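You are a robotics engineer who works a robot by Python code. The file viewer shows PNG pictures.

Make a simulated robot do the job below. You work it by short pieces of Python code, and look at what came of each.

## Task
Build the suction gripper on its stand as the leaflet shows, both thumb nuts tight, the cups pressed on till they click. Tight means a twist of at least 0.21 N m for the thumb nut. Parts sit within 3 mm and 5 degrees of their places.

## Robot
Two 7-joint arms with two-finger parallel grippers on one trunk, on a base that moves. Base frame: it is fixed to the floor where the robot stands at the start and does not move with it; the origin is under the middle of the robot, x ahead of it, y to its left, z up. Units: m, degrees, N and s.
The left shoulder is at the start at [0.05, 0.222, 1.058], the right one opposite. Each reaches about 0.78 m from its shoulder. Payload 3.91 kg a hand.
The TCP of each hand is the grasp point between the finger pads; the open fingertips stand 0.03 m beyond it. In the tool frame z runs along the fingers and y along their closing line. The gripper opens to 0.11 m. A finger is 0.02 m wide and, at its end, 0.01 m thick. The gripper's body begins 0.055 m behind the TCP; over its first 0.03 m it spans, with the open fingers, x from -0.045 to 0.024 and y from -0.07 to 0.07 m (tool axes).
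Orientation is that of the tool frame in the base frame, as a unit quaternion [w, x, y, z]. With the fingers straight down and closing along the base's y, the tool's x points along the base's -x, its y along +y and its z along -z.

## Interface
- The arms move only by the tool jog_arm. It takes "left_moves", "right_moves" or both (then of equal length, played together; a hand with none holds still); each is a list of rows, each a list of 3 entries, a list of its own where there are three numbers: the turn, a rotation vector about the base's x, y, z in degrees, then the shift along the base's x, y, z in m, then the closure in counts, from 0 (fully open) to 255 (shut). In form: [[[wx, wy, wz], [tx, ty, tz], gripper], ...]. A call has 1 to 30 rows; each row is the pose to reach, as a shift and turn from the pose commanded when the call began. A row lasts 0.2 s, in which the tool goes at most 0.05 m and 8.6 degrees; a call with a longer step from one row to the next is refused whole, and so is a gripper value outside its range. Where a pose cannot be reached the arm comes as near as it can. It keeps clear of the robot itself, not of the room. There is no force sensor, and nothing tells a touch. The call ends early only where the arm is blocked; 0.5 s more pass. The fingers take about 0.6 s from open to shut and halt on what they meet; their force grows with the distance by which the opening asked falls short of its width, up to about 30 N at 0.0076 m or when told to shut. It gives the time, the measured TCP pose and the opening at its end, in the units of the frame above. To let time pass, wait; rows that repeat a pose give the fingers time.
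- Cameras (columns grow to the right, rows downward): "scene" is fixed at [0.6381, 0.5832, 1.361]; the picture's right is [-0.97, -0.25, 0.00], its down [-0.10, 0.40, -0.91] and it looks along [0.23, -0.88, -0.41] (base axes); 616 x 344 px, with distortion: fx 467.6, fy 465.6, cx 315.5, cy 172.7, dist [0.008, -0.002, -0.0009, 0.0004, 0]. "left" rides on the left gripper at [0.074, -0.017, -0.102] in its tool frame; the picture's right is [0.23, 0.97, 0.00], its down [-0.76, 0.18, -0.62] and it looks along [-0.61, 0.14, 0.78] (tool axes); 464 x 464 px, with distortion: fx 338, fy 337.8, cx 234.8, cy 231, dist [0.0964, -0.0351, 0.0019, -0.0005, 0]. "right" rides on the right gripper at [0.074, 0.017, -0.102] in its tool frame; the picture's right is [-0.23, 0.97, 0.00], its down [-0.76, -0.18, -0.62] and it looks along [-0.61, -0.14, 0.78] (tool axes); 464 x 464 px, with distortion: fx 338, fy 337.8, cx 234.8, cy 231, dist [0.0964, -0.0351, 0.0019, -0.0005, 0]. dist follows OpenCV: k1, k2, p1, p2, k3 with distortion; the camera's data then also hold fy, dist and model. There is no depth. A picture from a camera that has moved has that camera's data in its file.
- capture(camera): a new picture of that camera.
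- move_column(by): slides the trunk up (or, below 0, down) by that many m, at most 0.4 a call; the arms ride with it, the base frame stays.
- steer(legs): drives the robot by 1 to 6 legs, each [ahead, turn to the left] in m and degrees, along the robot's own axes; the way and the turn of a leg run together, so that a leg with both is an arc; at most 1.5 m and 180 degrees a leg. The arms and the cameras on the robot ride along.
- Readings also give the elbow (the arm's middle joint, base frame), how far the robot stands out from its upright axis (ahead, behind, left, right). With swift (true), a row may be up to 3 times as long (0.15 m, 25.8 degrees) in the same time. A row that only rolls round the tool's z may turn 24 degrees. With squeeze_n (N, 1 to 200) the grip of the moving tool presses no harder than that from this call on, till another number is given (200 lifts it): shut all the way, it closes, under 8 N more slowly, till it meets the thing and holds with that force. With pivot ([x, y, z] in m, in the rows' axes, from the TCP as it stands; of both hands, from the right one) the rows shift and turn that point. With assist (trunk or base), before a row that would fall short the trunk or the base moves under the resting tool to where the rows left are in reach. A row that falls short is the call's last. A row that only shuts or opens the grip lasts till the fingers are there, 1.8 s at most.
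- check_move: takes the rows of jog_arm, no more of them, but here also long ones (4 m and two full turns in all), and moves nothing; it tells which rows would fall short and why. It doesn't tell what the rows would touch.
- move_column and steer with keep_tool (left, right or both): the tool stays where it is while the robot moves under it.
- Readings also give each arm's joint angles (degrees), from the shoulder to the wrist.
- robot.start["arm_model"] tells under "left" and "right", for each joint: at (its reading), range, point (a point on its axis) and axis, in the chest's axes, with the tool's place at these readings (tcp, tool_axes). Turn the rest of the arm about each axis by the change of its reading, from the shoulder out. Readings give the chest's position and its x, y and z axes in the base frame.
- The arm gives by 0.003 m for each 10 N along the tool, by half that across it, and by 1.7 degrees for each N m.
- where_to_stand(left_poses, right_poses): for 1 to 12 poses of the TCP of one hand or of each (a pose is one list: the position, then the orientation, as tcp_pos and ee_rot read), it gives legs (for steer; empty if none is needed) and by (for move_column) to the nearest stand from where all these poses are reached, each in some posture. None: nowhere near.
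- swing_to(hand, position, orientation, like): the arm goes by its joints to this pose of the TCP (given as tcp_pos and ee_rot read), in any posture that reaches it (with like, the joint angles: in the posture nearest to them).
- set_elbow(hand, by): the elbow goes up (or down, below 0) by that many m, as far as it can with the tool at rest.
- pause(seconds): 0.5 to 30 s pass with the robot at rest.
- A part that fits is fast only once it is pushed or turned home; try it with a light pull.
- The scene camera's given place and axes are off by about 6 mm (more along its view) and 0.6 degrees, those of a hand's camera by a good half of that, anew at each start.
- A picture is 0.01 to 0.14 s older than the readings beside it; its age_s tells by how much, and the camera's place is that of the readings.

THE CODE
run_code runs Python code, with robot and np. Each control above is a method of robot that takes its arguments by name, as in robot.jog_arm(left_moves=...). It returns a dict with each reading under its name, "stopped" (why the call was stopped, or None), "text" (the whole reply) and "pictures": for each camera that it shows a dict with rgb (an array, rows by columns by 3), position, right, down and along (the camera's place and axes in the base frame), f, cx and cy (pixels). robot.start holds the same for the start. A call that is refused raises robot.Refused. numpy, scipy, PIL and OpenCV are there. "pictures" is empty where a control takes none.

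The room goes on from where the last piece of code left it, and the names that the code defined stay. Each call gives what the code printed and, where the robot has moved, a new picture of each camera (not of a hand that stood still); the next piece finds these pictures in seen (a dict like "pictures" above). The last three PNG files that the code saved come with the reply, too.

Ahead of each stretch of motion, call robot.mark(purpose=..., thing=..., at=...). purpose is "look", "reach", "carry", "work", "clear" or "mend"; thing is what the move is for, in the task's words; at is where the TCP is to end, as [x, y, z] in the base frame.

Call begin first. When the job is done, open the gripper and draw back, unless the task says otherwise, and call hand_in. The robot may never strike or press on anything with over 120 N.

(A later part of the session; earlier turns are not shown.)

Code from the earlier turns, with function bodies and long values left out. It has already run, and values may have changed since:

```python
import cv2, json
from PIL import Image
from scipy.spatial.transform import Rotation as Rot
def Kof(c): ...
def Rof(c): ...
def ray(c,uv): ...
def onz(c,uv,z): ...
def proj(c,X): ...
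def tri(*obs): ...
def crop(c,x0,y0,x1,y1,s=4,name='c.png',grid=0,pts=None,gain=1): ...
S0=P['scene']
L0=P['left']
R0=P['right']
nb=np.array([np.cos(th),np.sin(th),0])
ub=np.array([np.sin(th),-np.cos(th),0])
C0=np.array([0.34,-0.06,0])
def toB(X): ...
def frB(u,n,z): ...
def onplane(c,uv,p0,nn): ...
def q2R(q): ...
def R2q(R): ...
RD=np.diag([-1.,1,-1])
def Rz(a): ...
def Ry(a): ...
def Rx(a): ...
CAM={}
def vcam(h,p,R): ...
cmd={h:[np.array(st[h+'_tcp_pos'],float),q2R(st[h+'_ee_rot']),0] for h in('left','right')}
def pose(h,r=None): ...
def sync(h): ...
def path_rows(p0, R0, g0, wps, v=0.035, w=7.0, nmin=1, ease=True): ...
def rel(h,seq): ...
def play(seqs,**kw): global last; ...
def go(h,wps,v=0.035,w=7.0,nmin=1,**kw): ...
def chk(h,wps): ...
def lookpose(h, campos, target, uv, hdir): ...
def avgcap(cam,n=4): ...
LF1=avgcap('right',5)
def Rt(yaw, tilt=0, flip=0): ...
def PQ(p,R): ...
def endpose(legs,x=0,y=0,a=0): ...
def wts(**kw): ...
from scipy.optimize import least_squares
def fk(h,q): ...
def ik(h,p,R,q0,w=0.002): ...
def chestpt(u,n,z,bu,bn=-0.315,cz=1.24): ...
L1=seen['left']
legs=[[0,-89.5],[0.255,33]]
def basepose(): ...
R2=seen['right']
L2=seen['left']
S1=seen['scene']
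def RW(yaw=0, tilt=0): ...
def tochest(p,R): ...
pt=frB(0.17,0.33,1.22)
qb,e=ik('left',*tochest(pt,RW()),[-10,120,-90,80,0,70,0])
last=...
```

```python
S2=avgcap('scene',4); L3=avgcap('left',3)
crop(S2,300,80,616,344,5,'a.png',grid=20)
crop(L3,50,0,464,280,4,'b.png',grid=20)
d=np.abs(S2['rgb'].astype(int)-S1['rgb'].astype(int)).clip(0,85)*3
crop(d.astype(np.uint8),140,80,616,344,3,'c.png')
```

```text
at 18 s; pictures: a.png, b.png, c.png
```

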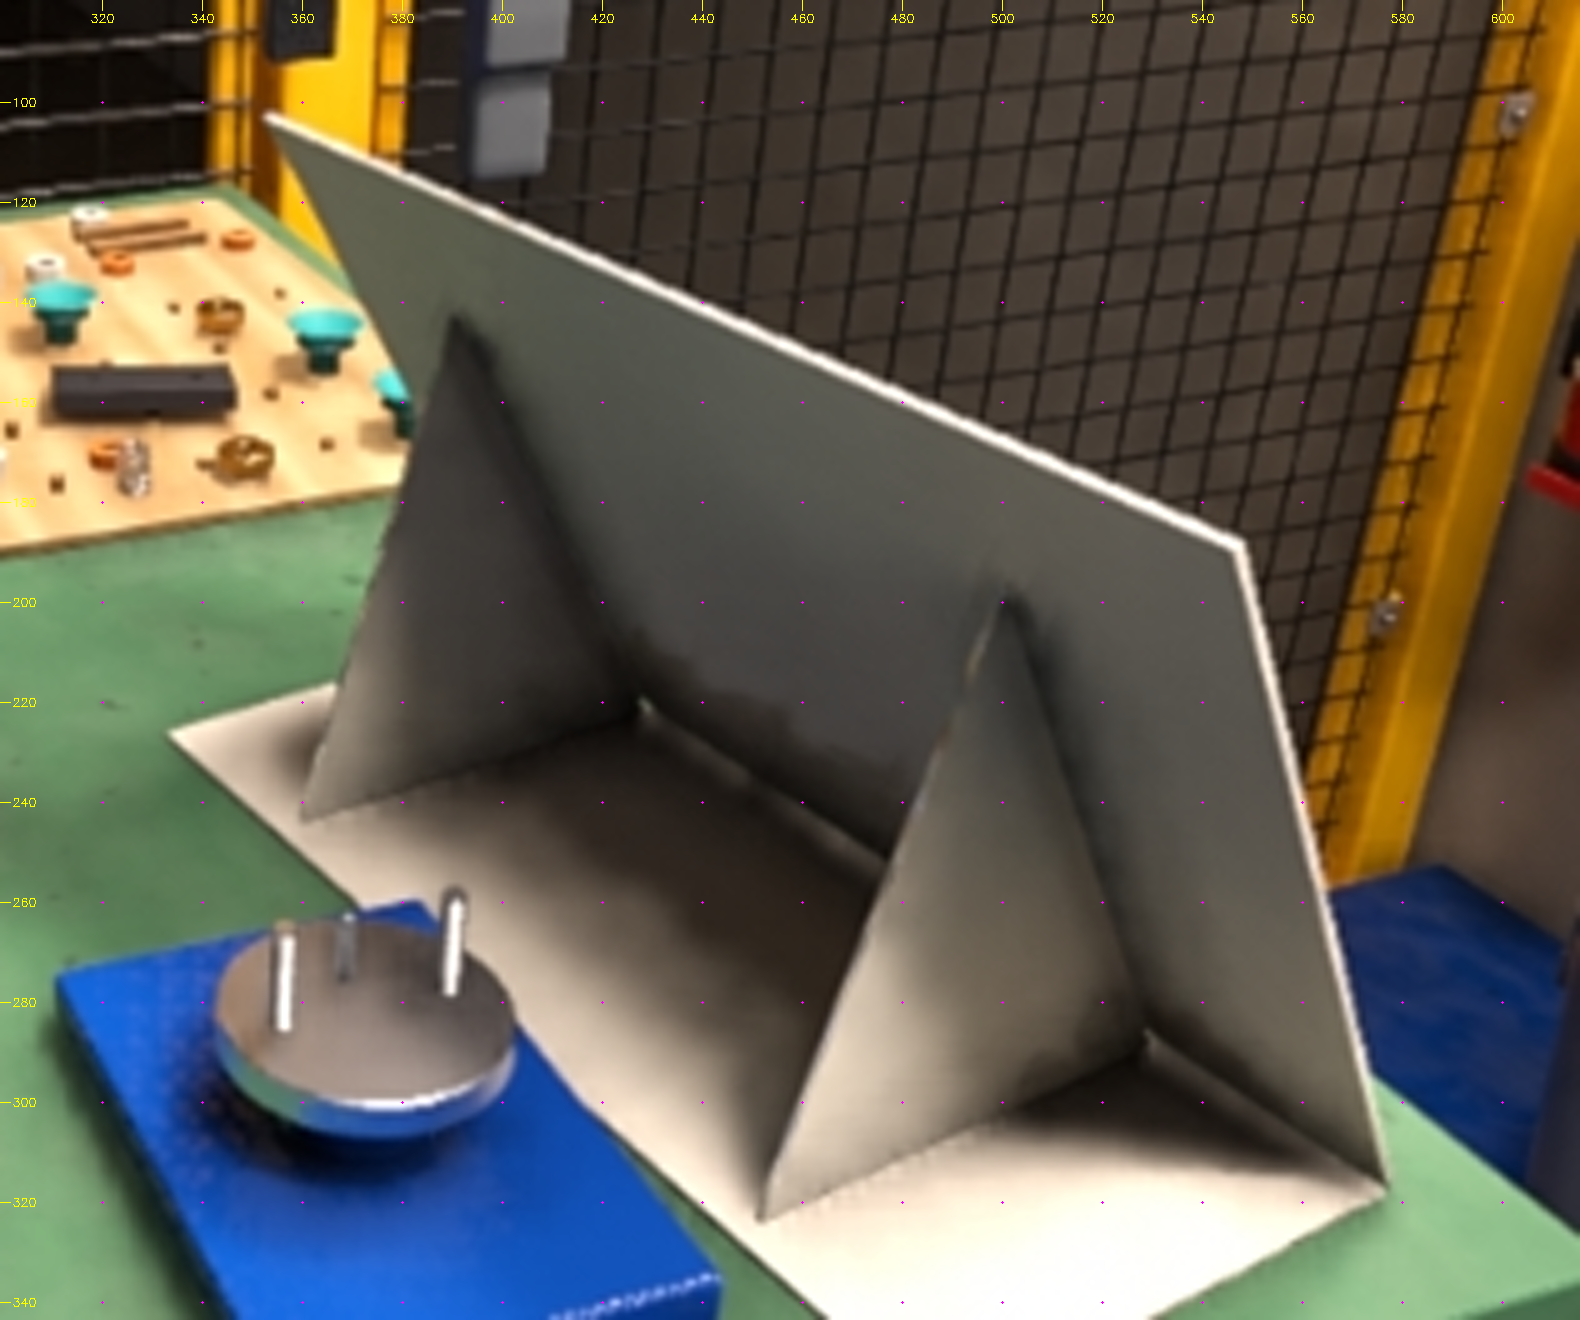

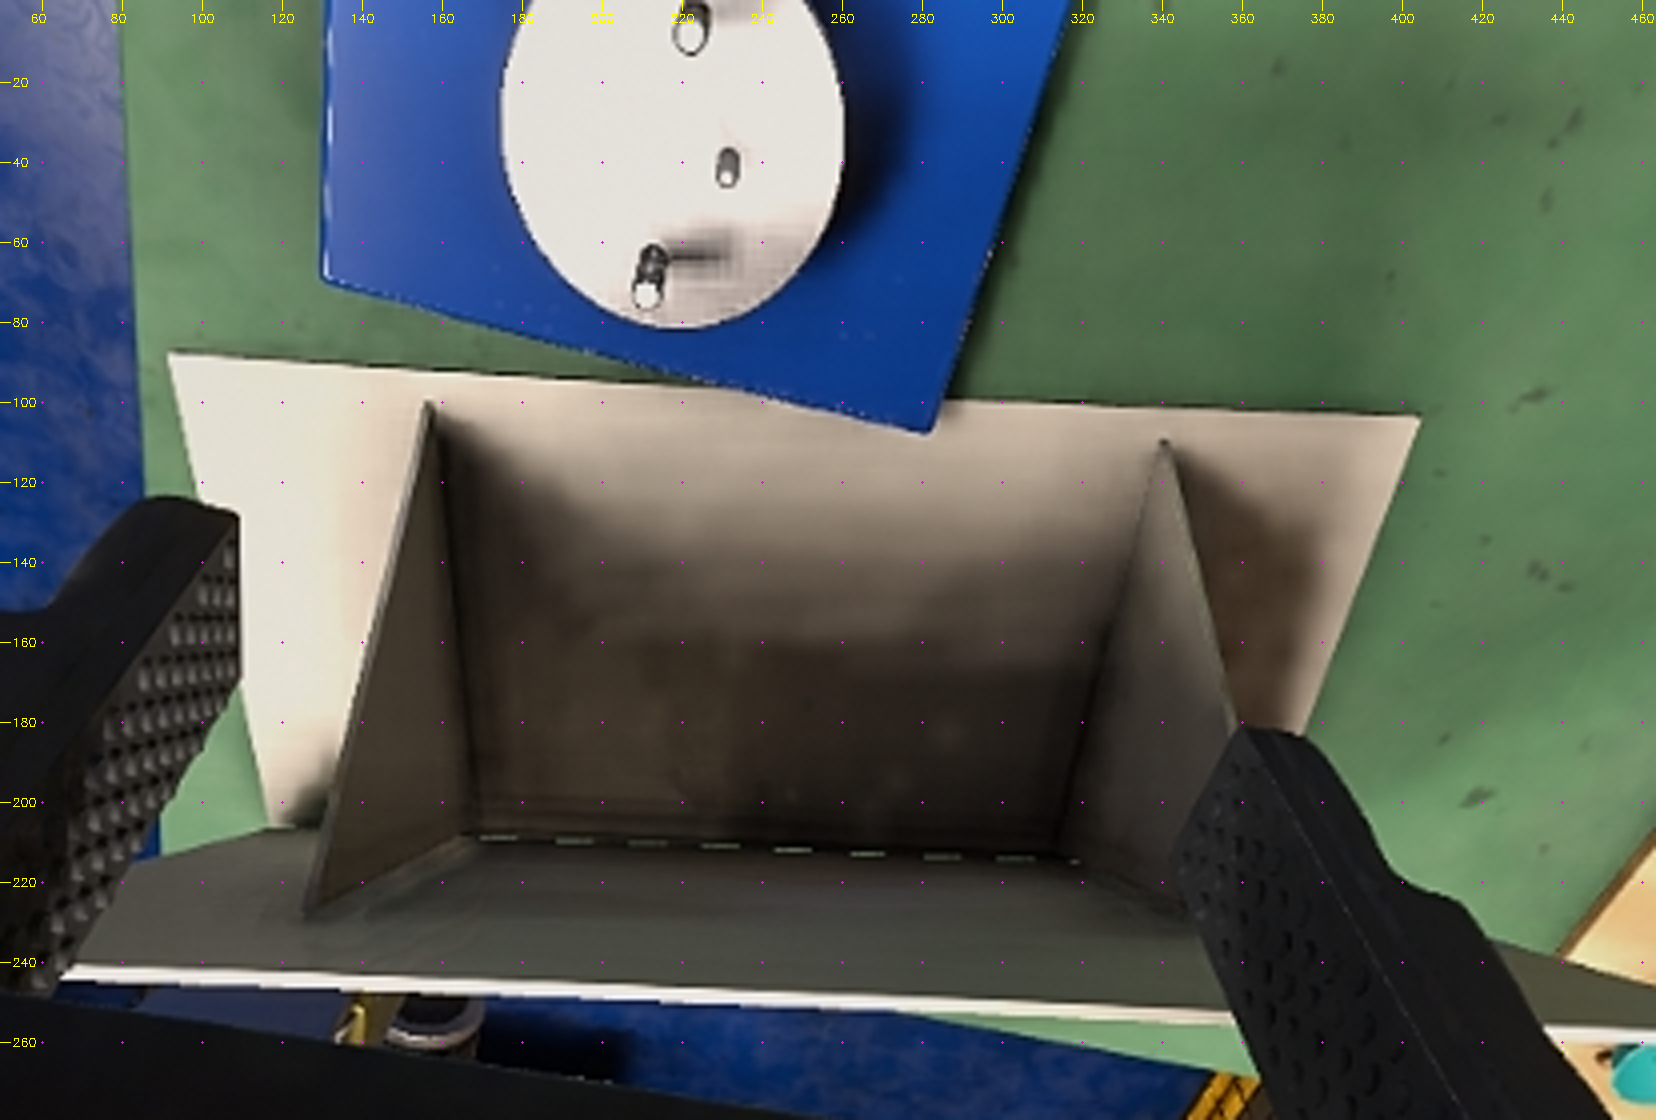

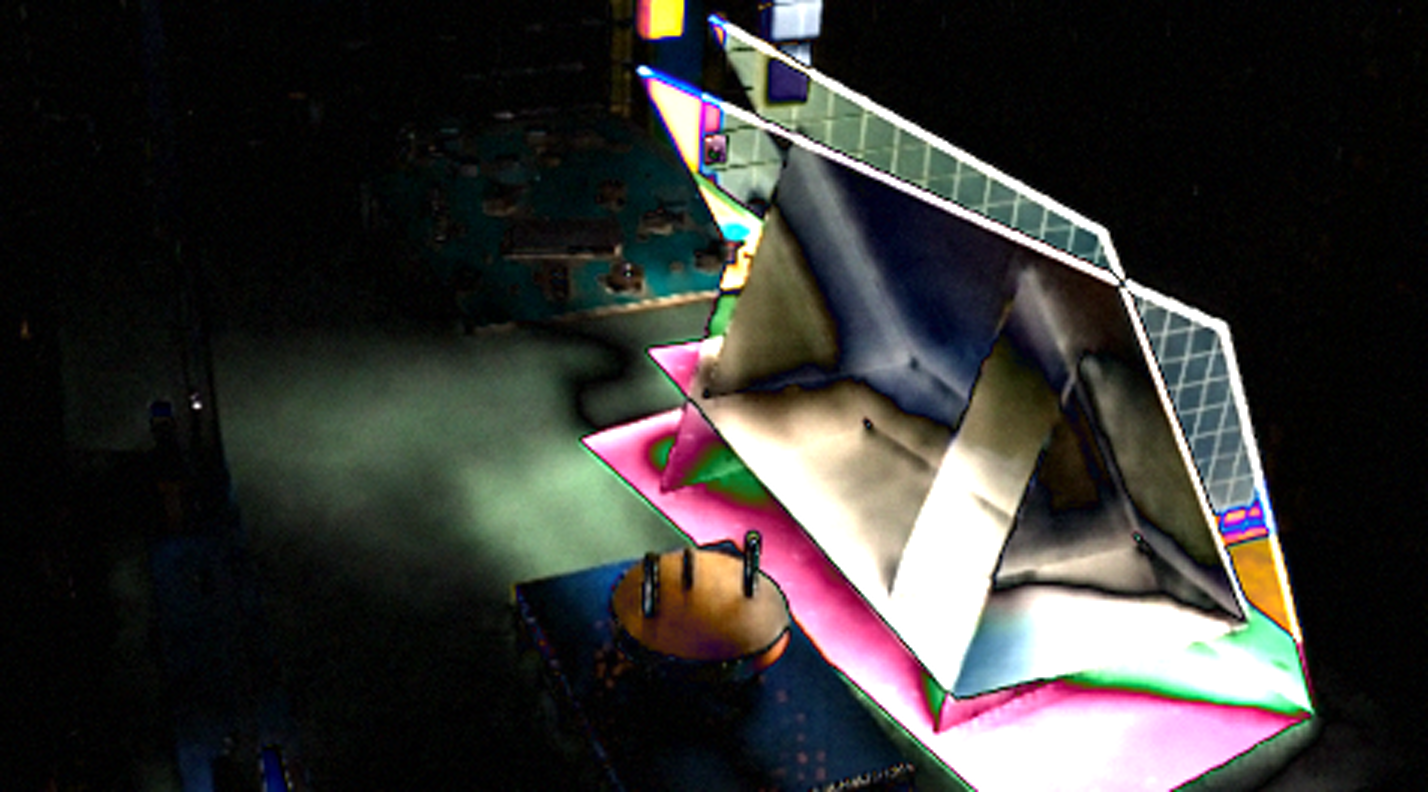

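```python
def corr(c,kind,par):
    # par: 3 shift (camera axes), 3 turn (camera axes)
    R=Rof(c); d=dict(c); d['position']=np.array(c['position'])+R@par[:3]; M=R@Rot.from_rotvec(par[3:]).as_matrix(); d['right'],d['down'],d['along']=M.T; return d
OBS=[('baseA',S0,'s',(458.5,313)),('baseA',L0,'l',(67.5,116.3)),('baseA',L1,'l',(108,76.3)),
('gusA',S0,'s',(436,279)),('gusA',L0,'l',(4.5,130.5)),('gusA',L1,'l',(60.5,87.3)),
('baseB',S0,'s',(355.5,196)),('frontA',S0,'s',(555,288)),('frontA',LF1,'r',(415,9.5)),
('frontB',L2,'l',(329.5,96)),('frontB',R0,'r',(307.7,259)),
('topA',S0,'s',(508,157)),('topA',LF1,'r',(381,254)),('topB',S0,'s',(378,87)),
('nbaseB',S2,'s',(333.5,226.5)),('nbaseB',L3,'l',(404.5,104)),('nbaseA',L3,'l',(91.5,87.5)),
('ngusB',S2,'s',(360,244)),('ngusB',L3,'l',(340.5,109.5)),('ngusA',S2,'s',(452,324)),('ngusA',L3,'l',(156.5,100)),
('nfrontA',S2,'s',(577,318)),('nfrontA',L3,'l',(116.5,206)),
('blueFR',S2,'s',(383,259.7)),('blueFR',L3,'l',(282,108)),('blueFR',L1,'l',(54,141)),
('blueFL',S2,'s',(443,335)),('blueFL',L3,'l',(130,69.5)),('blueFL',L1,'l',(151.5,105)),('blueFL',L0,'l',(127,153)),
('blueBR',S2,'s',(311,275)),('blueBR',L1,'l',(100,200.5)),
('studF',S2,'s',(390.5,258)),('studF',L3,'l',(211.3,73)),('studB',S2,'s',(356.7,265)),('studB',L3,'l',(221.8,8.5)),('studB',L1,'l',(121.5,191.5)),
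('pin',S2,'s',(369.3,262.5)),('pin',L3,'l',(231.2,44)),
('boardFL',L2,'l',(313.7,138.3)),('boardFL',R0,'r',(267.5,286)),
('nut1',L2,'l',(389.8,173)),('nut1',S2,'s',(348.7,169.5)),('nut2',L2,'l',(320.5,241.5)),('nut2',S2,'s',(343.7,141.5)),
('cup2',L2,'l',(322,216)),('cup2',S2,'s',(364.7,144.5)),('or',L2,'l',(275.5,274.5)),('or',S2,'s',(347.3,127)),('wh',L2,'l',(438.5,203.5)),('wh',S2,'s',(295.7,171)),
]
def BA(OBS,flat=(),par0=None):
    names=sorted({o[0] for o in OBS}); X0={}
    for n in names:
        ob=[(o[1],o[3]) for o in OBS if o[0]==n]
        X0[n]=tri(*ob)[0] if len(ob)>1 else onz(ob[0][0],ob[0][1],0.85 if n in flat else 1.11)
    def f(x):
        par={'s':x[0:6],'l':x[6:12],'r':x[12:18]}; zt=x[18]; X=dict(zip(names,x[19:].reshape(-1,3))); res=[]
        for n,c,k,uv in OBS: res+=list((proj(corr(c,k,par[k]),X[n])[0]-uv)/0.7)
        res+=list(x[0:3]/0.005)+list(x[3:6]/0.007)+list(x[6:9]/0.0025)+list(x[9:12]/0.004)+list(x[12:15]/0.0025)+list(x[15:18]/0.004)
        for n in flat: res.append((X[n][2]-zt)/0.0007)
        if 'topB' in X: res.append((X['topB'][2]-X['topA'][2])/0.001)
        return np.array(res)
    s=least_squares(f,np.r_[np.zeros(18),0.85,np.array([X0[n] for n in names]).ravel()],x_scale=0.001,loss='soft_l1')
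    x=s.x; print('par s',x[:3]*1e3,np.degrees(x[3:6]),'\npar l',x[6:9]*1e3,np.degrees(x[9:12]),'\npar r',x[12:15]*1e3,np.degrees(x[15:18]),'zt',x[18])
    rr=s.fun[:2*len(OBS)].reshape(-1,2)*.7
    print('rms',np.sqrt((rr**2).mean()),[(OBS[i][0],OBS[i][2],rr[i].round(1)) for i in np.argsort(-np.linalg.norm(rr,axis=1))[:5]])
    return {'s':x[0:6],'l':x[6:12],'r':x[12:18]},dict(zip(names,x[19:].reshape(-1,3)))
PAR,XX=BA(OBS,flat=('baseA','baseB','frontA','frontB','nbaseA','nbaseB','nfrontA'))
for n,X in XX.items(): print(n,toB(X))
```

```text
par s [ 1.357   1.9782 -0.082 ] [-0.4436 -0.1563  0.2201] 
par l [-1.8232  1.0813 -1.0118] [-0.3772 -0.088   0.2507] 
par r [ 0.1366 -1.3591 -0.6747] [ 0.0965  0.0301 -0.0578] zt 0.8514287431505347
rms 0.21570926057123352 [('baseA', 'l', array([ 0.7, -0.3])), ('blueFL', 'l', array([0.7, 0.1])), ('blueFL', 'l', array([-0.7,  0. ])), ('blueFL', 's', array([ 0.6, -0. ])), ('ngusB', 's', array([-0.5,  0. ]))]
baseA [0.0994 0.2075 0.8514]
baseB [0.5181 0.2021 0.8514]
blueBR [0.2469 0.4015 0.8667]
blueFL [0.0505 0.2676 0.8688]
blueFR [0.2466 0.2655 0.867 ]
boardFL [0.5978 0.0136 0.8475]
cup2 [0.7401 0.0797 0.884 ]
frontA [0.0977 0.0198 0.8516]
frontB [0.5202 0.0105 0.8514]
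gusA [0.1818 0.1963 0.8536]
nbaseA [-0.0015  0.2277  0.8514]
nbaseB [0.4081 0.2997 0.8514]
nfrontA [0.03   0.042  0.8514]
ngusA [0.0813 0.2315 0.8511]
ngusB [0.3283 0.2753 0.8516]
nut1 [0.6266 0.174  0.8687]
nut2 [0.8186 0.1108 0.8686]
or [0.9495 0.0452 0.8631]
pin [0.1631 0.3345 0.9336]
studB [0.1484 0.362  0.9454]
studF [0.1484 0.3068 0.9453]
topA [0.0979 0.1673 1.1121]
topB [0.5029 0.1661 1.1121]
wh [0.6706 0.3032 0.867 ]
at 18 s; pictures: none, as the robot has not moved
```

```python
def cl(c): return corr(c,'l',PAR['l'])
def cs(c): return corr(c,'s',PAR['s'])
old=np.array([XX[k] for k in('baseA','baseB','frontA','gusA')]); new=np.array([XX[k] for k in('nbaseA','nbaseB','nfrontA','ngusA')])
a=old[:,:2]-old[:,:2].mean(0); b=new[:,:2]-new[:,:2].mean(0)
ang=np.degrees(np.arctan2((a[:,0]*b[:,1]-a[:,1]*b[:,0]).sum(),(a*b).sum())); Tm=lambda X: Rz(ang)@(X-old.mean(0))+new.mean(0)
eu=XX['baseB']-XX['baseA']+XX['frontB']-XX['frontA']; eu[2]=0; eu/=np.linalg.norm(eu)
topA=XX['topA']; topB=topA+0.421*eu; topM=(topA+topB)/2
slope=XX['frontA']-topA; slope-=eu*(slope@eu); slope/=np.linalg.norm(slope)
print(ang,toB(topM),toB(Tm(topM)),np.degrees(np.arccos(-slope[2])))
print(proj(cs(S2),[Tm(topA),Tm(topB)]),proj(cs(S0),[topA,topB]),proj(cl(L3),[Tm(topA+k*eu) for k in (0.1,0.2,0.3)]))
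Rold=np.array([eu,np.cross(slope,eu),slope]).T; Rnew=Rz(ang)@Rold
def G(w): return int(round(np.clip(255*(1-w/0.11),0,255)))
sync('left'); cmd['left'][2]=0
pre=Tm(topM)-0.055*Rnew[:,2]
r=chk('left',[(pre,Rnew,G(.06)),(Tm(topM)+0.005*Rnew[:,2],Rnew,G(.06)),(topM+0.005*Rold[:,2],Rold,255)])
robot.mark(purpose='mend',thing='leaflet stand',at=[float(x) for x in Tm(topM)])
r=go('left',[(pre,Rnew,G(.06))],w=8)
print(r['left_elbow'])
c=cl(robot.capture(camera='left')['pictures']['left'])
crop(c,0,0,464,330,3,'a.png',pts=proj(c,[Tm(topM+k*eu) for k in np.arange(-.2,.06,.02)]))
```

```text
10.7146855680198 [0.3084 0.1636 1.1121] [0.2108 0.223  1.1114] 29.512364574849087
[[548.4247 189.0487]
 [353.2382 102.0194]] [[507.9836 156.9826]
 [377.3741  85.0041]] [[122.0098 244.4052]
 [243.0527 249.4481]
 [361.7784 254.957 ]]
every row is in reach
left tcp [ 0.6615 -0.0951  1.1603] err mm [-0.5197 -0.9189  1.0429] rot err [-0.35  0.13  0.01] open 0.0599 J [36.9, 124.0, -58.3, 80.8, -34.4, 94.2, -29.0]
[0.4576, 0.0485, 1.3655]
at 22 s; pictures: scene, left, a.png
```

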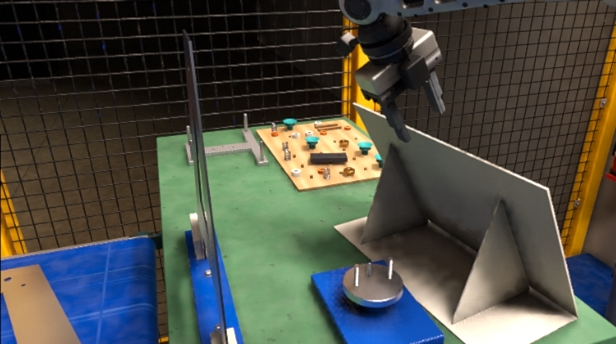

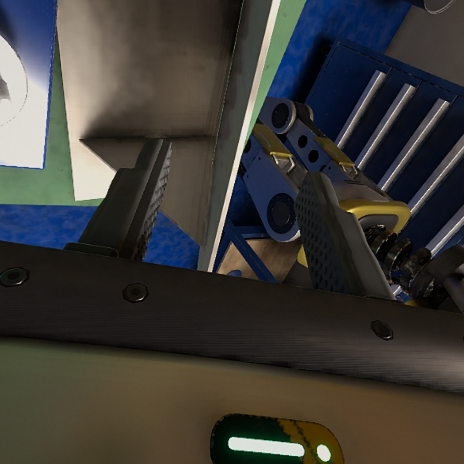

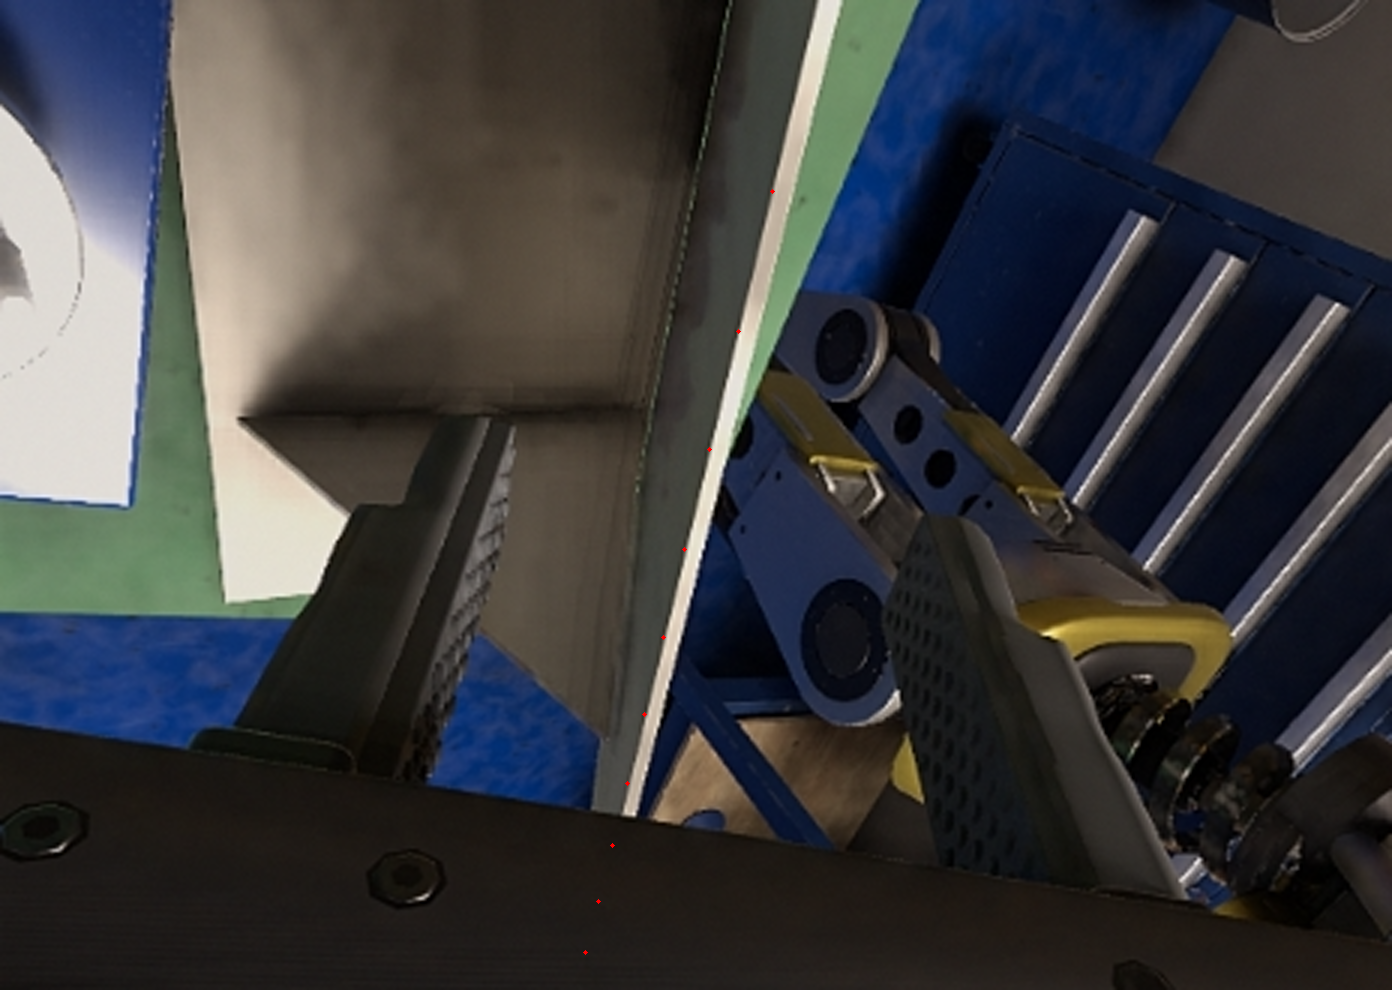

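```python
off=0.001*Rnew[:,1]
pg=Tm(topM)+0.003*Rnew[:,2]+off
r=go('left',[(pg,Rnew,G(.03))],v=0.025)
r=go('left',[(pg,Rnew,255)])
pe=topM+0.003*Rold[:,2]+0.001*Rold[:,1]
robot.mark(purpose='mend',thing='leaflet stand',at=[float(x) for x in pe])
if 0.0005<r['left_opening']<0.008:
    up=np.array([0,0,0.002])
    r=go('left',[(pg-0.025*nb+0.008*ub+up/2,Rz(-3)@Rnew,255),(pe+up+0.003*nb-0.004*ub,Rold,255),(pe,Rold,255)],v=0.015,w=2)
c=robot.capture(camera='scene')['pictures']['scene']
d=np.abs(c['rgb'].astype(int)-S1['rgb'].astype(int)).clip(0,85)*3
crop(d.astype(np.uint8),140,60,616,344,3,'c.png')
```

```text
left tcp [ 0.6401 -0.1146  1.111 ] err mm [-0.4627 -0.2592  1.7248] rot err [-0.48  0.19 -0.02] open 0.0299 J [39.0, 124.1, -65.1, 91.1, -35.1, 83.5, -27.7]
left tcp [ 0.64   -0.1149  1.111 ] err mm [-0.5627 -0.5592  1.7248] rot err [-0.29  0.26  0.09] open 0.0026 J [38.9, 124.0, -65.1, 91.0, -35.0, 83.5, -27.6]
left tcp [ 0.6454 -0.2286  1.1128] err mm [ 0.7483 -0.489   2.8522] rot err [-0.16  0.15 -0.02] open 0.0027 J [27.9, 108.2, -38.5, 90.5, -44.7, 87.7, -14.3]
at 26 s; pictures: scene, left, c.png
```

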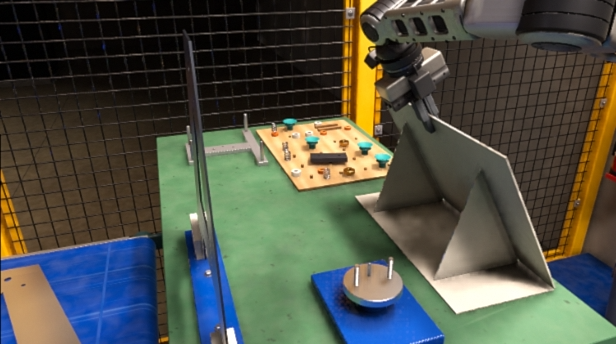

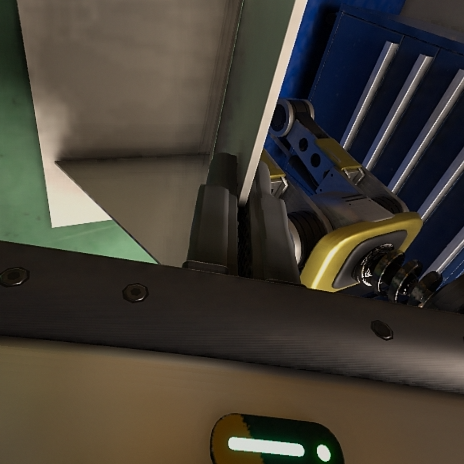

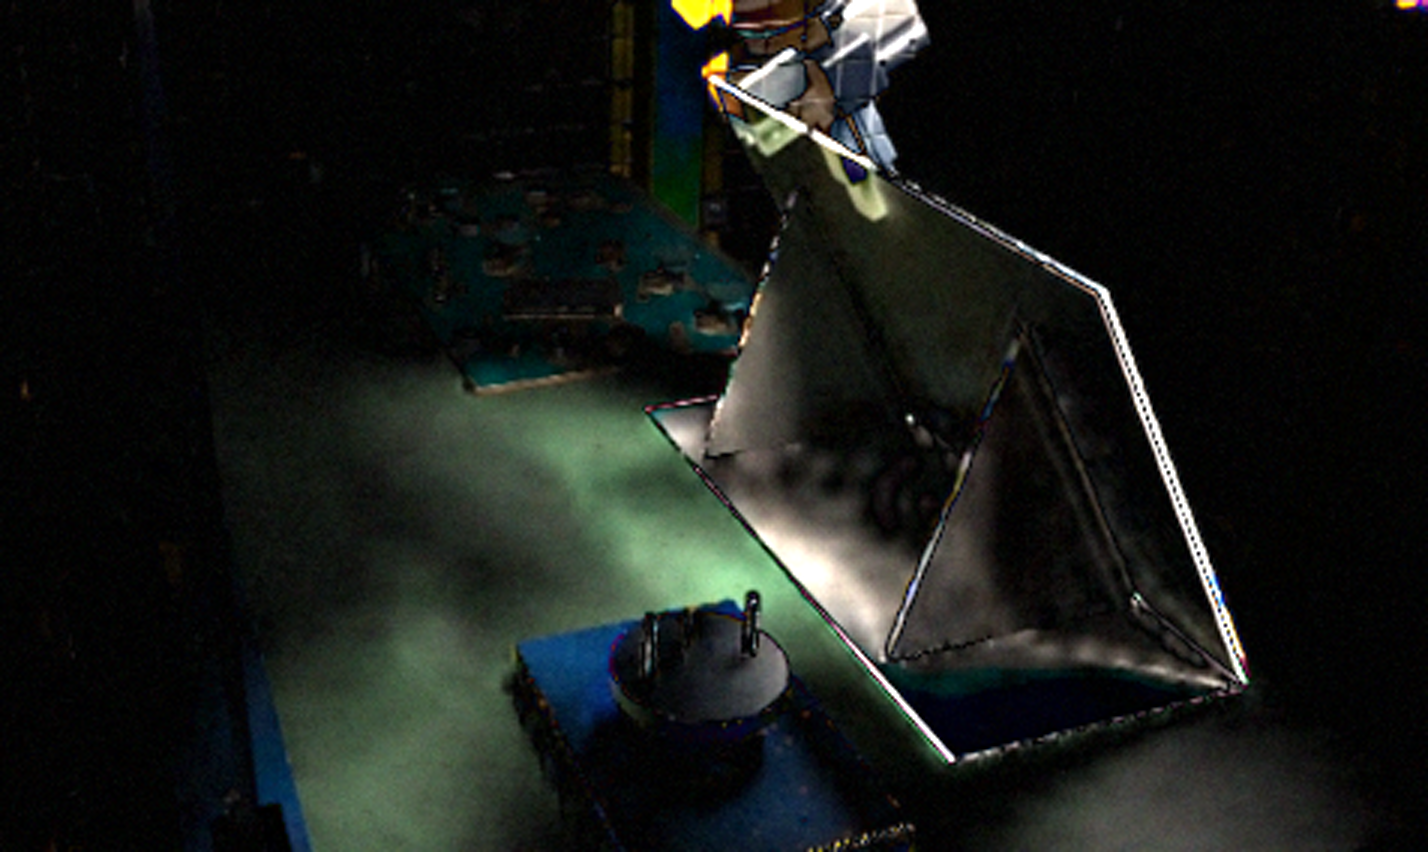

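```python
def segd(a,b,c,d):
    s=np.linspace(0,1,30)[:,None]; A=a+(b-a)*s; B=c+(d-c)*s
    return np.linalg.norm(A[:,None]-B[None],axis=2).min()
def armpts(q=None):
    A=np.array(last['chest axes']).T; p,R,pts=fk('left',q if q is not None else last['left_joint angles']); return pts@A.T+np.array(last['chest position'])
def status():
    pts=armpts(); cp,hd,_,_=basepose()
    print('base',cp,round(hd,2),'tcp',toB(last['left_tcp_pos']),'elbow',toB(pts[3]),'leaflet dist: upper %.3f fore %.3f hand %.3f'%(segd(pts[1],pts[3],topA,topB),segd(pts[3],pts[5],topA,topB),segd(pts[5],np.array(last['left_tcp_pos']),topA,topB)))
def camtcp(c):
    Rc=Rof(c); R=Rc@CAMR.T; return np.array(c['position'])-R@CAMT,R
CAMT=np.array([0.074,-0.017,-0.102]); CAMR=CAM['left'][1]
def shot(n=2,show=True):
    c=avgcap('left',n); p,R=camtcp(c); p2,R2=pose('left')
    if show: print('cam-tcp minus reading mm',R.T@(p-p2)*1e3,'minus cmd',(p-cmd['left'][0])*1e3,'rot vs cmd',Rot.from_matrix(R@cmd['left'][1].T).as_rotvec(degrees=True).round(2))
    return c
robot.mark(purpose='clear',thing='leaflet stand',at=[float(x) for x in frB(.2,.37,1.08)])
r=go('left',[(pe,Rold,G(.04))])
pb=pe-0.06*Rold[:,2]
r=go('left',[(pb,Rold,G(.06)),(frB(.27,.29,1.15),RW(-50)@Rx(-12),G(.09)),(frB(.2,.37,1.08),RW(0),0)],w=8)
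status(); L4=shot(3)
crop(L4,100,0,360,260,5,'a.png',grid=20,pts=proj(cl(L4),[XX[k] for k in('studF','studB','pin','blueFL','blueFR','blueBR')]))
```

```text
left tcp [ 0.6438 -0.2278  1.112 ] err mm [-0.8517  0.311   2.0522] rot err [-0.02  0.11  0.12] open 0.0398 J [27.9, 108.3, -38.5, 90.8, -44.7, 87.5, -14.2]
left tcp [ 0.7594 -0.0227  1.0809] err mm [ 0.4748 -0.1395  0.9   ] rot err [-0.25  0.04  0.11] open 0.1098 J [17.5, 120.7, -59.9, 73.0, -46.7, 66.9, 43.2]
base [ 0.0043 -0.3228  1.2385] -0.39 tcp [0.2004 0.3703 1.0809] elbow [0.0259 0.164  1.3722] leaflet dist: upper 0.241 fore 0.233 hand 0.205
cam-tcp minus reading mm [ 0.9231 -0.6549 -0.1809] minus cmd [0.8812 0.9179 1.0748] rot vs cmd [-0.36 -0.08  0.09]
at 30 s; pictures: scene, left, a.png
```

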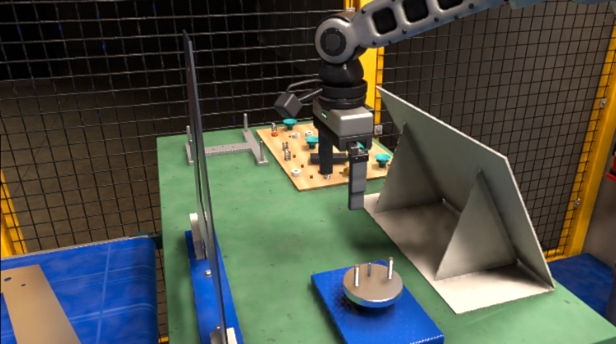

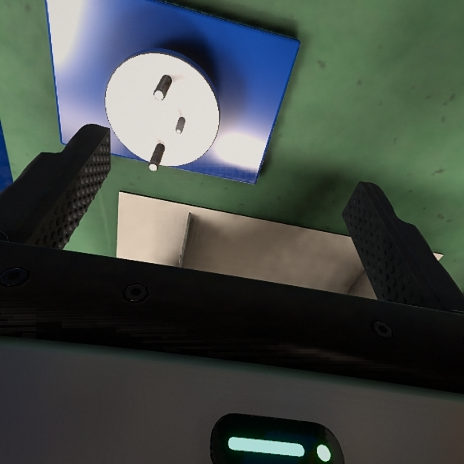

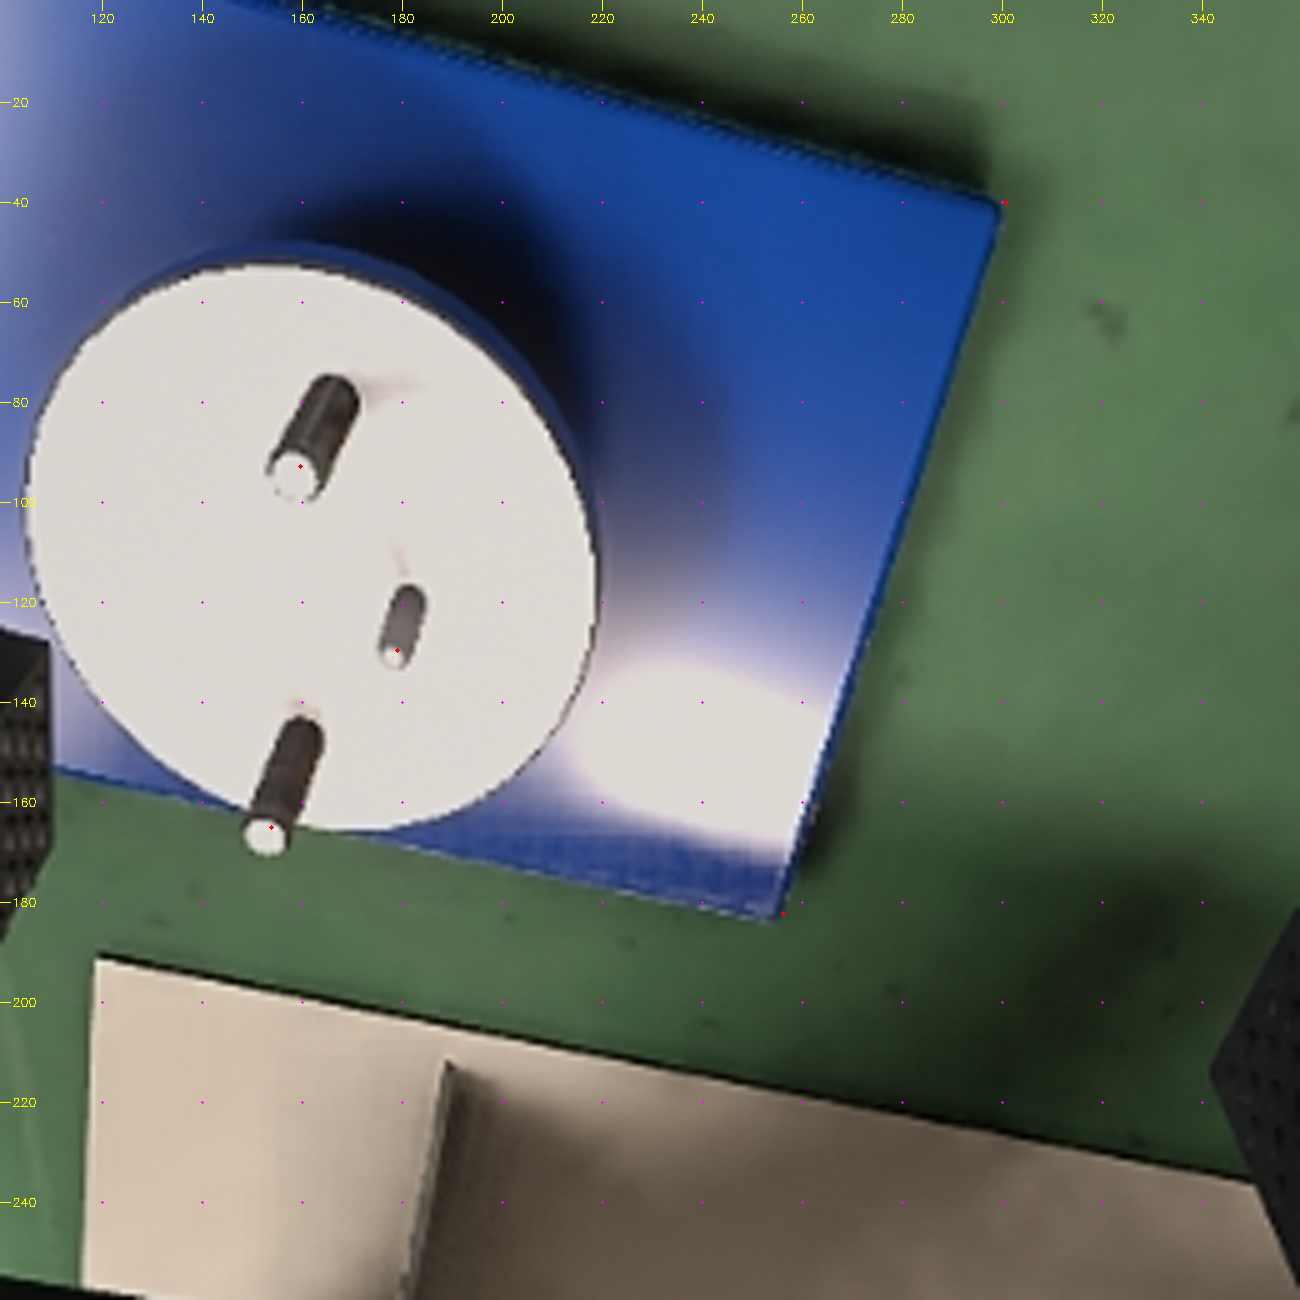

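```python
def drive(d,turn=0.0):
    global last
    A0=np.array(last['chest axes']).T; c0=np.array(last['chest position'])
    last=robot.steer(legs=[[float(d),float(turn)]])
    if last['stopped']: print('STOPPED',last['stopped'])
    A1=np.array(last['chest axes']).T; c1=np.array(last['chest position'])
    for h in('left','right'):
        p,R=pose(h); pp=A1@A0.T@(cmd[h][0]-c0)+c1
        if h=='left': print('carried cmd minus reading mm',(pp-p)*1e3)
        cmd[h][0]=pp; cmd[h][1]=A1@A0.T@cmd[h][1]
    status()
robot.mark(purpose='reach',thing='black plate',at=[float(x) for x in frB(.74,.19,.885)])
drive(0.56)
L5=shot(3)
crop(L5,0,0,464,310,3.5,'a.png',grid=20)
```

```text
carried cmd minus reading mm [-0.755  -0.2417 -2.5253]
base [ 0.5638 -0.3275  1.2379] -0.64 tcp [0.763  0.3651 1.0821] elbow [0.5871 0.1589 1.3721] leaflet dist: upper 0.246 fore 0.264 hand 0.319
cam-tcp minus reading mm [0.4471 0.236  0.8931] minus cmd [1.2601 0.2851 1.6329] rot vs cmd [-0.18 -0.08 -0.12]
at 33 s; pictures: scene, right, left, a.png
```

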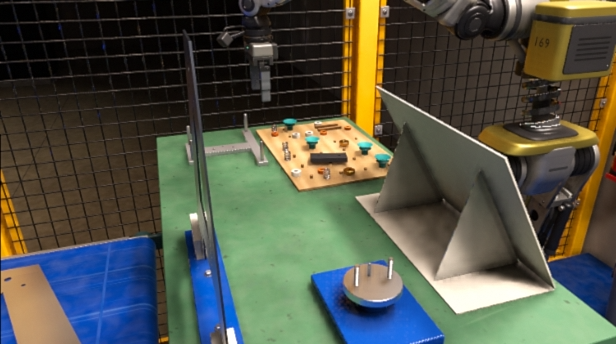

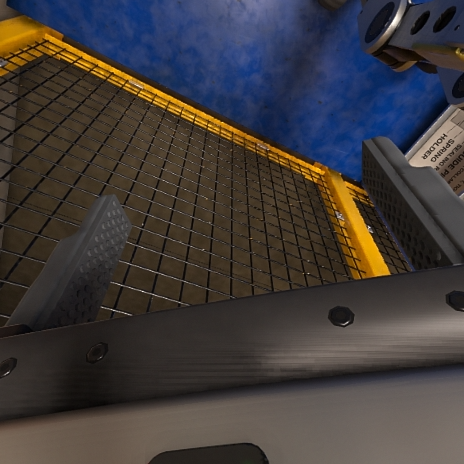

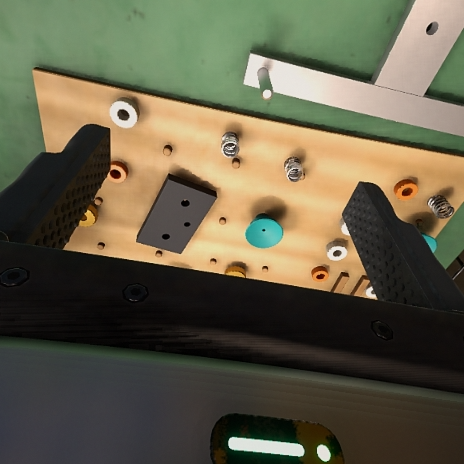

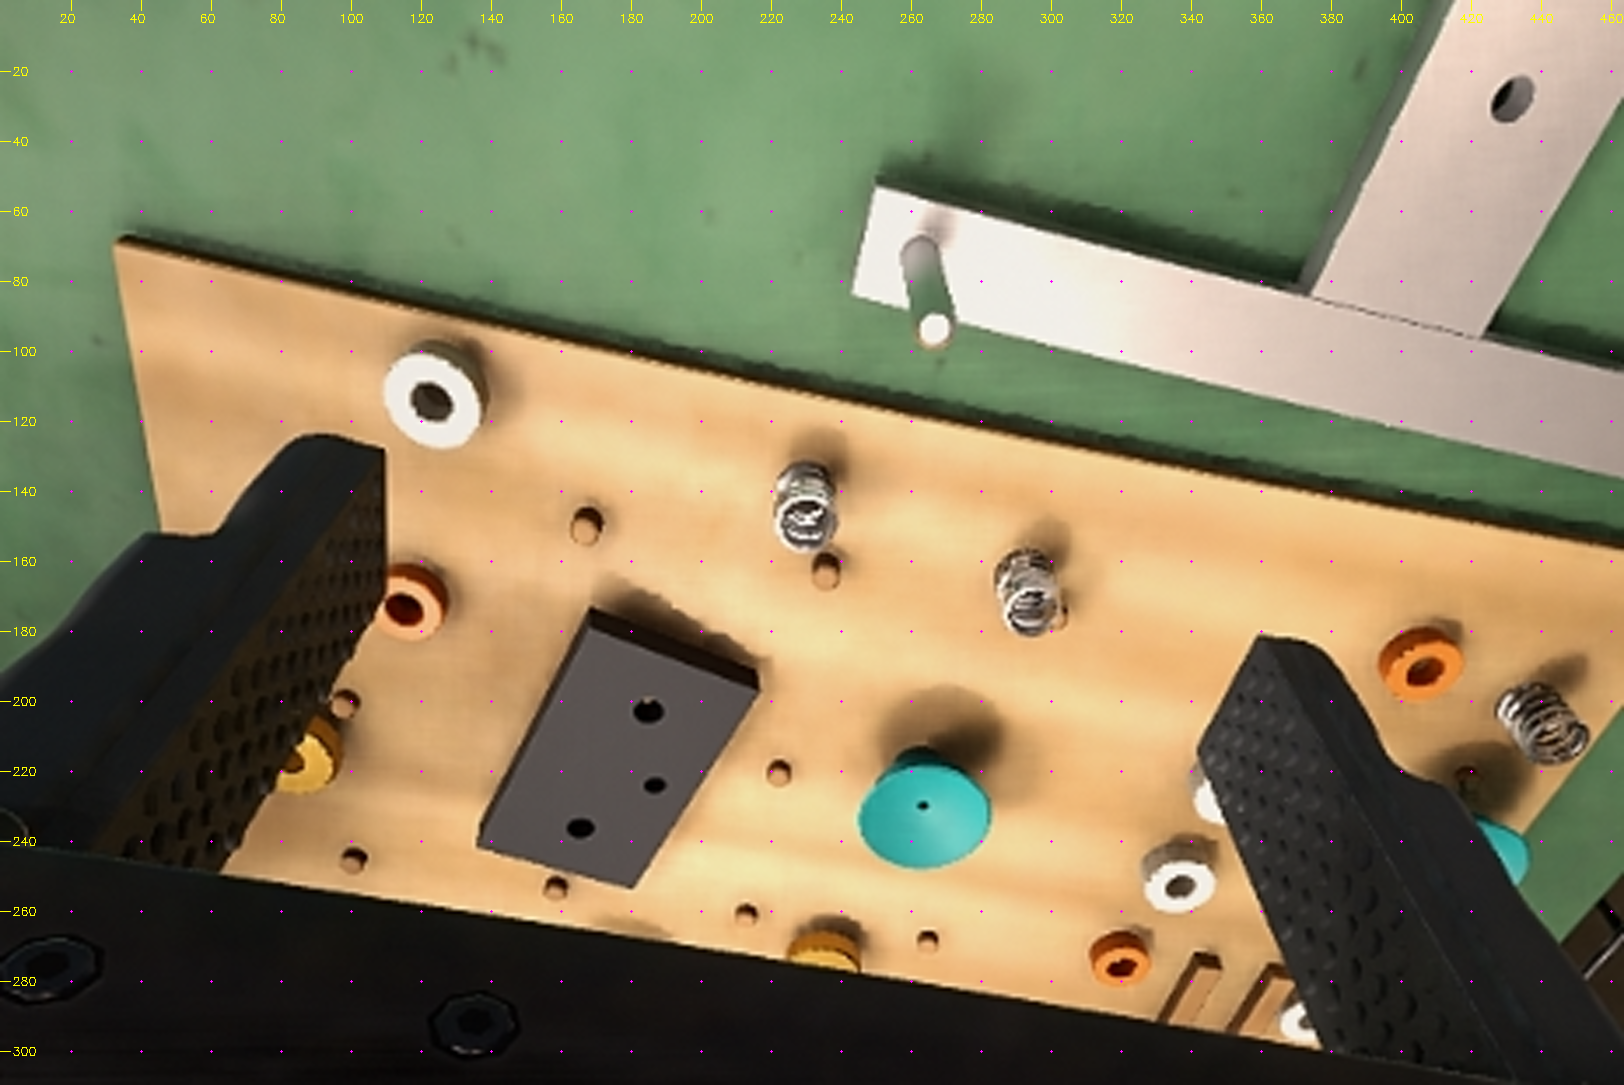

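```python
S3=avgcap('scene',4)
OBS2=OBS+[('boardBL',L5,'l',(32.5,70.5)),('boardBL',S3,'s',(299.3,189.3)),('wh',L5,'l',(123,114)),
('postFL',L5,'l',(266.5,93.5)),('postFL',S3,'s',(261.3,141)),('cup3',L5,'l',(263.7,232.5)),('cup3',S3,'s',(312.3,138.7)),
('or4',L5,'l',(405.5,191)),('or4',S3,'s',(275,133.3)),('wh2',L5,'l',(336.5,252.5)),('wh2',S3,'s',(309.2,132.7)),
('or3',L5,'l',(319.7,275)),('or3',S3,'s',(323.4,131.7)),('or3',L2,'l',(312,275)),('or1',L2,'l',(409,193)),('or1',L5,'l',(115.3,173.3)),
('studF',L4,'l',(152.6,166.7)),('studB',L4,'l',(158.4,94.7)),('pin',L4,'l',(178.2,130.7)),('blueFR',L4,'l',(254.3,183.5)),('blueBR',L4,'l',(299,42))]
PAR,XX=BA(OBS2,flat=('baseA','baseB','frontA','frontB','nbaseA','nbaseB','nfrontA'))
for n,X in XX.items(): print(n,toB(X))
def rect(c,u0,u1,n0,n1,z,mm=0.5,name='a.png',step=0.02,marks=None):
    us=np.arange(u0,u1,mm/1000); ns=np.arange(n1,n0,-mm/1000); U,N=np.meshgrid(us,ns)
    X=C0+U[...,None]*ub+N[...,None]*nb+np.array([0,0,z]); Y=(X.reshape(-1,3)-c['position'])@Rof(c)
    x=Y[:,0]/Y[:,2]; y=Y[:,1]/Y[:,2]; r2=x*x+y*y; k1,k2,p1,p2,_=c['dist']; f=1+k1*r2+k2*r2*r2
    xd=x*f+2*p1*x*y+p2*(r2+2*x*x); yd=y*f+p1*(r2+2*y*y)+2*p2*x*y
    mx=(c['f']*xd+c['cx']); my=(c['fy']*yd+c['cy']); mx[(r2>1.5)|(Y[:,2]<0)]=-10
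    a=cv2.remap(c['rgb'],mx.reshape(U.shape).astype(np.float32),my.reshape(U.shape).astype(np.float32),cv2.INTER_CUBIC)
    if step:
        for u in np.arange(np.ceil(u0/step)*step,u1,step):
            X=int(round((u-u0)/mm*1000)); cv2.putText(a,'%d'%round(u*1000),(X-12,12),0,.4,(255,255,0),1)
            for n in np.arange(np.ceil(n0/step)*step,n1,step): cv2.circle(a,(X,int(round((n1-n)/mm*1000))),1,(255,0,255),-1)
        for n in np.arange(np.ceil(n0/step)*step,n1,step): cv2.putText(a,'%d'%round(n*1000),(2,int(round((n1-n)/mm*1000))+4),0,.4,(255,255,0),1)
    if name: Image.fromarray(a).save(name)
    return a
rect(cl(L5),0.58,1.12,0.0,0.46,0.866,0.4,'a.png')
rect(cl(L2),0.58,1.12,0.0,0.46,0.866,0.4,'b.png')
crop(S3,170,100,410,200,7,'c.png',grid=20)
```

```text
par s [ 3.2356 -0.7877  1.2848] [-0.6057 -0.2784  0.1854] 
par l [-2.1993 -0.38   -0.9329] [-0.5273 -0.019   0.0782] 
par r [ 0.1944 -1.1102  0.0641] [ 0.0649  0.0127 -0.0457] zt 0.85275592514378
rms 0.25186154498090024 [('blueFL', 'l', array([-1. ,  0.3])), ('baseA', 'l', array([ 0.8, -0.6])), ('blueFR', 'l', array([ 0.6, -0.3])), ('blueBR', 's', array([ 0.6, -0.3])), ('gusA', 'l', array([ 0.6, -0.3]))]
baseA [0.0992 0.2078 0.8528]
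baseB [0.5156 0.2038 0.8528]
blueBR [0.2447 0.4009 0.8697]
blueFL [0.0506 0.2676 0.8702]
blueFR [0.2448 0.2662 0.8699]
boardBL [0.5899 0.3183 0.8539]
boardFL [0.5973 0.0128 0.8488]
cup2 [0.7406 0.0806 0.8829]
cup3 [0.8311 0.2065 0.8828]
frontA [0.0983 0.02   0.8529]
frontB [0.5199 0.0096 0.8528]
gusA [0.1812 0.1969 0.8551]
nbaseA [-0.0012  0.2275  0.8528]
nbaseB [0.4065 0.3007 0.8527]
nfrontA [0.0307 0.0422 0.8527]
ngusA [0.0814 0.2317 0.8527]
ngusB [0.3272 0.2761 0.8529]
nut1 [0.6265 0.1745 0.8679]
nut2 [0.8192 0.112  0.8675]
or [0.951  0.0467 0.8617]
or1 [0.6611 0.2361 0.8637]
or3 [0.9314 0.1353 0.8624]
or4 [0.9733 0.2808 0.8607]
pin [0.1625 0.3348 0.9353]
postFL [0.7867 0.3638 0.9129]
studB [0.1477 0.362  0.9474]
studF [0.1477 0.3072 0.9475]
topA [0.0987 0.167  1.1127]
topB [0.4996 0.1684 1.1127]
wh [0.6692 0.3034 0.8669]
wh2 [0.9359 0.1804 0.8636]
at 33 s; pictures: a.png, b.png, c.png
```

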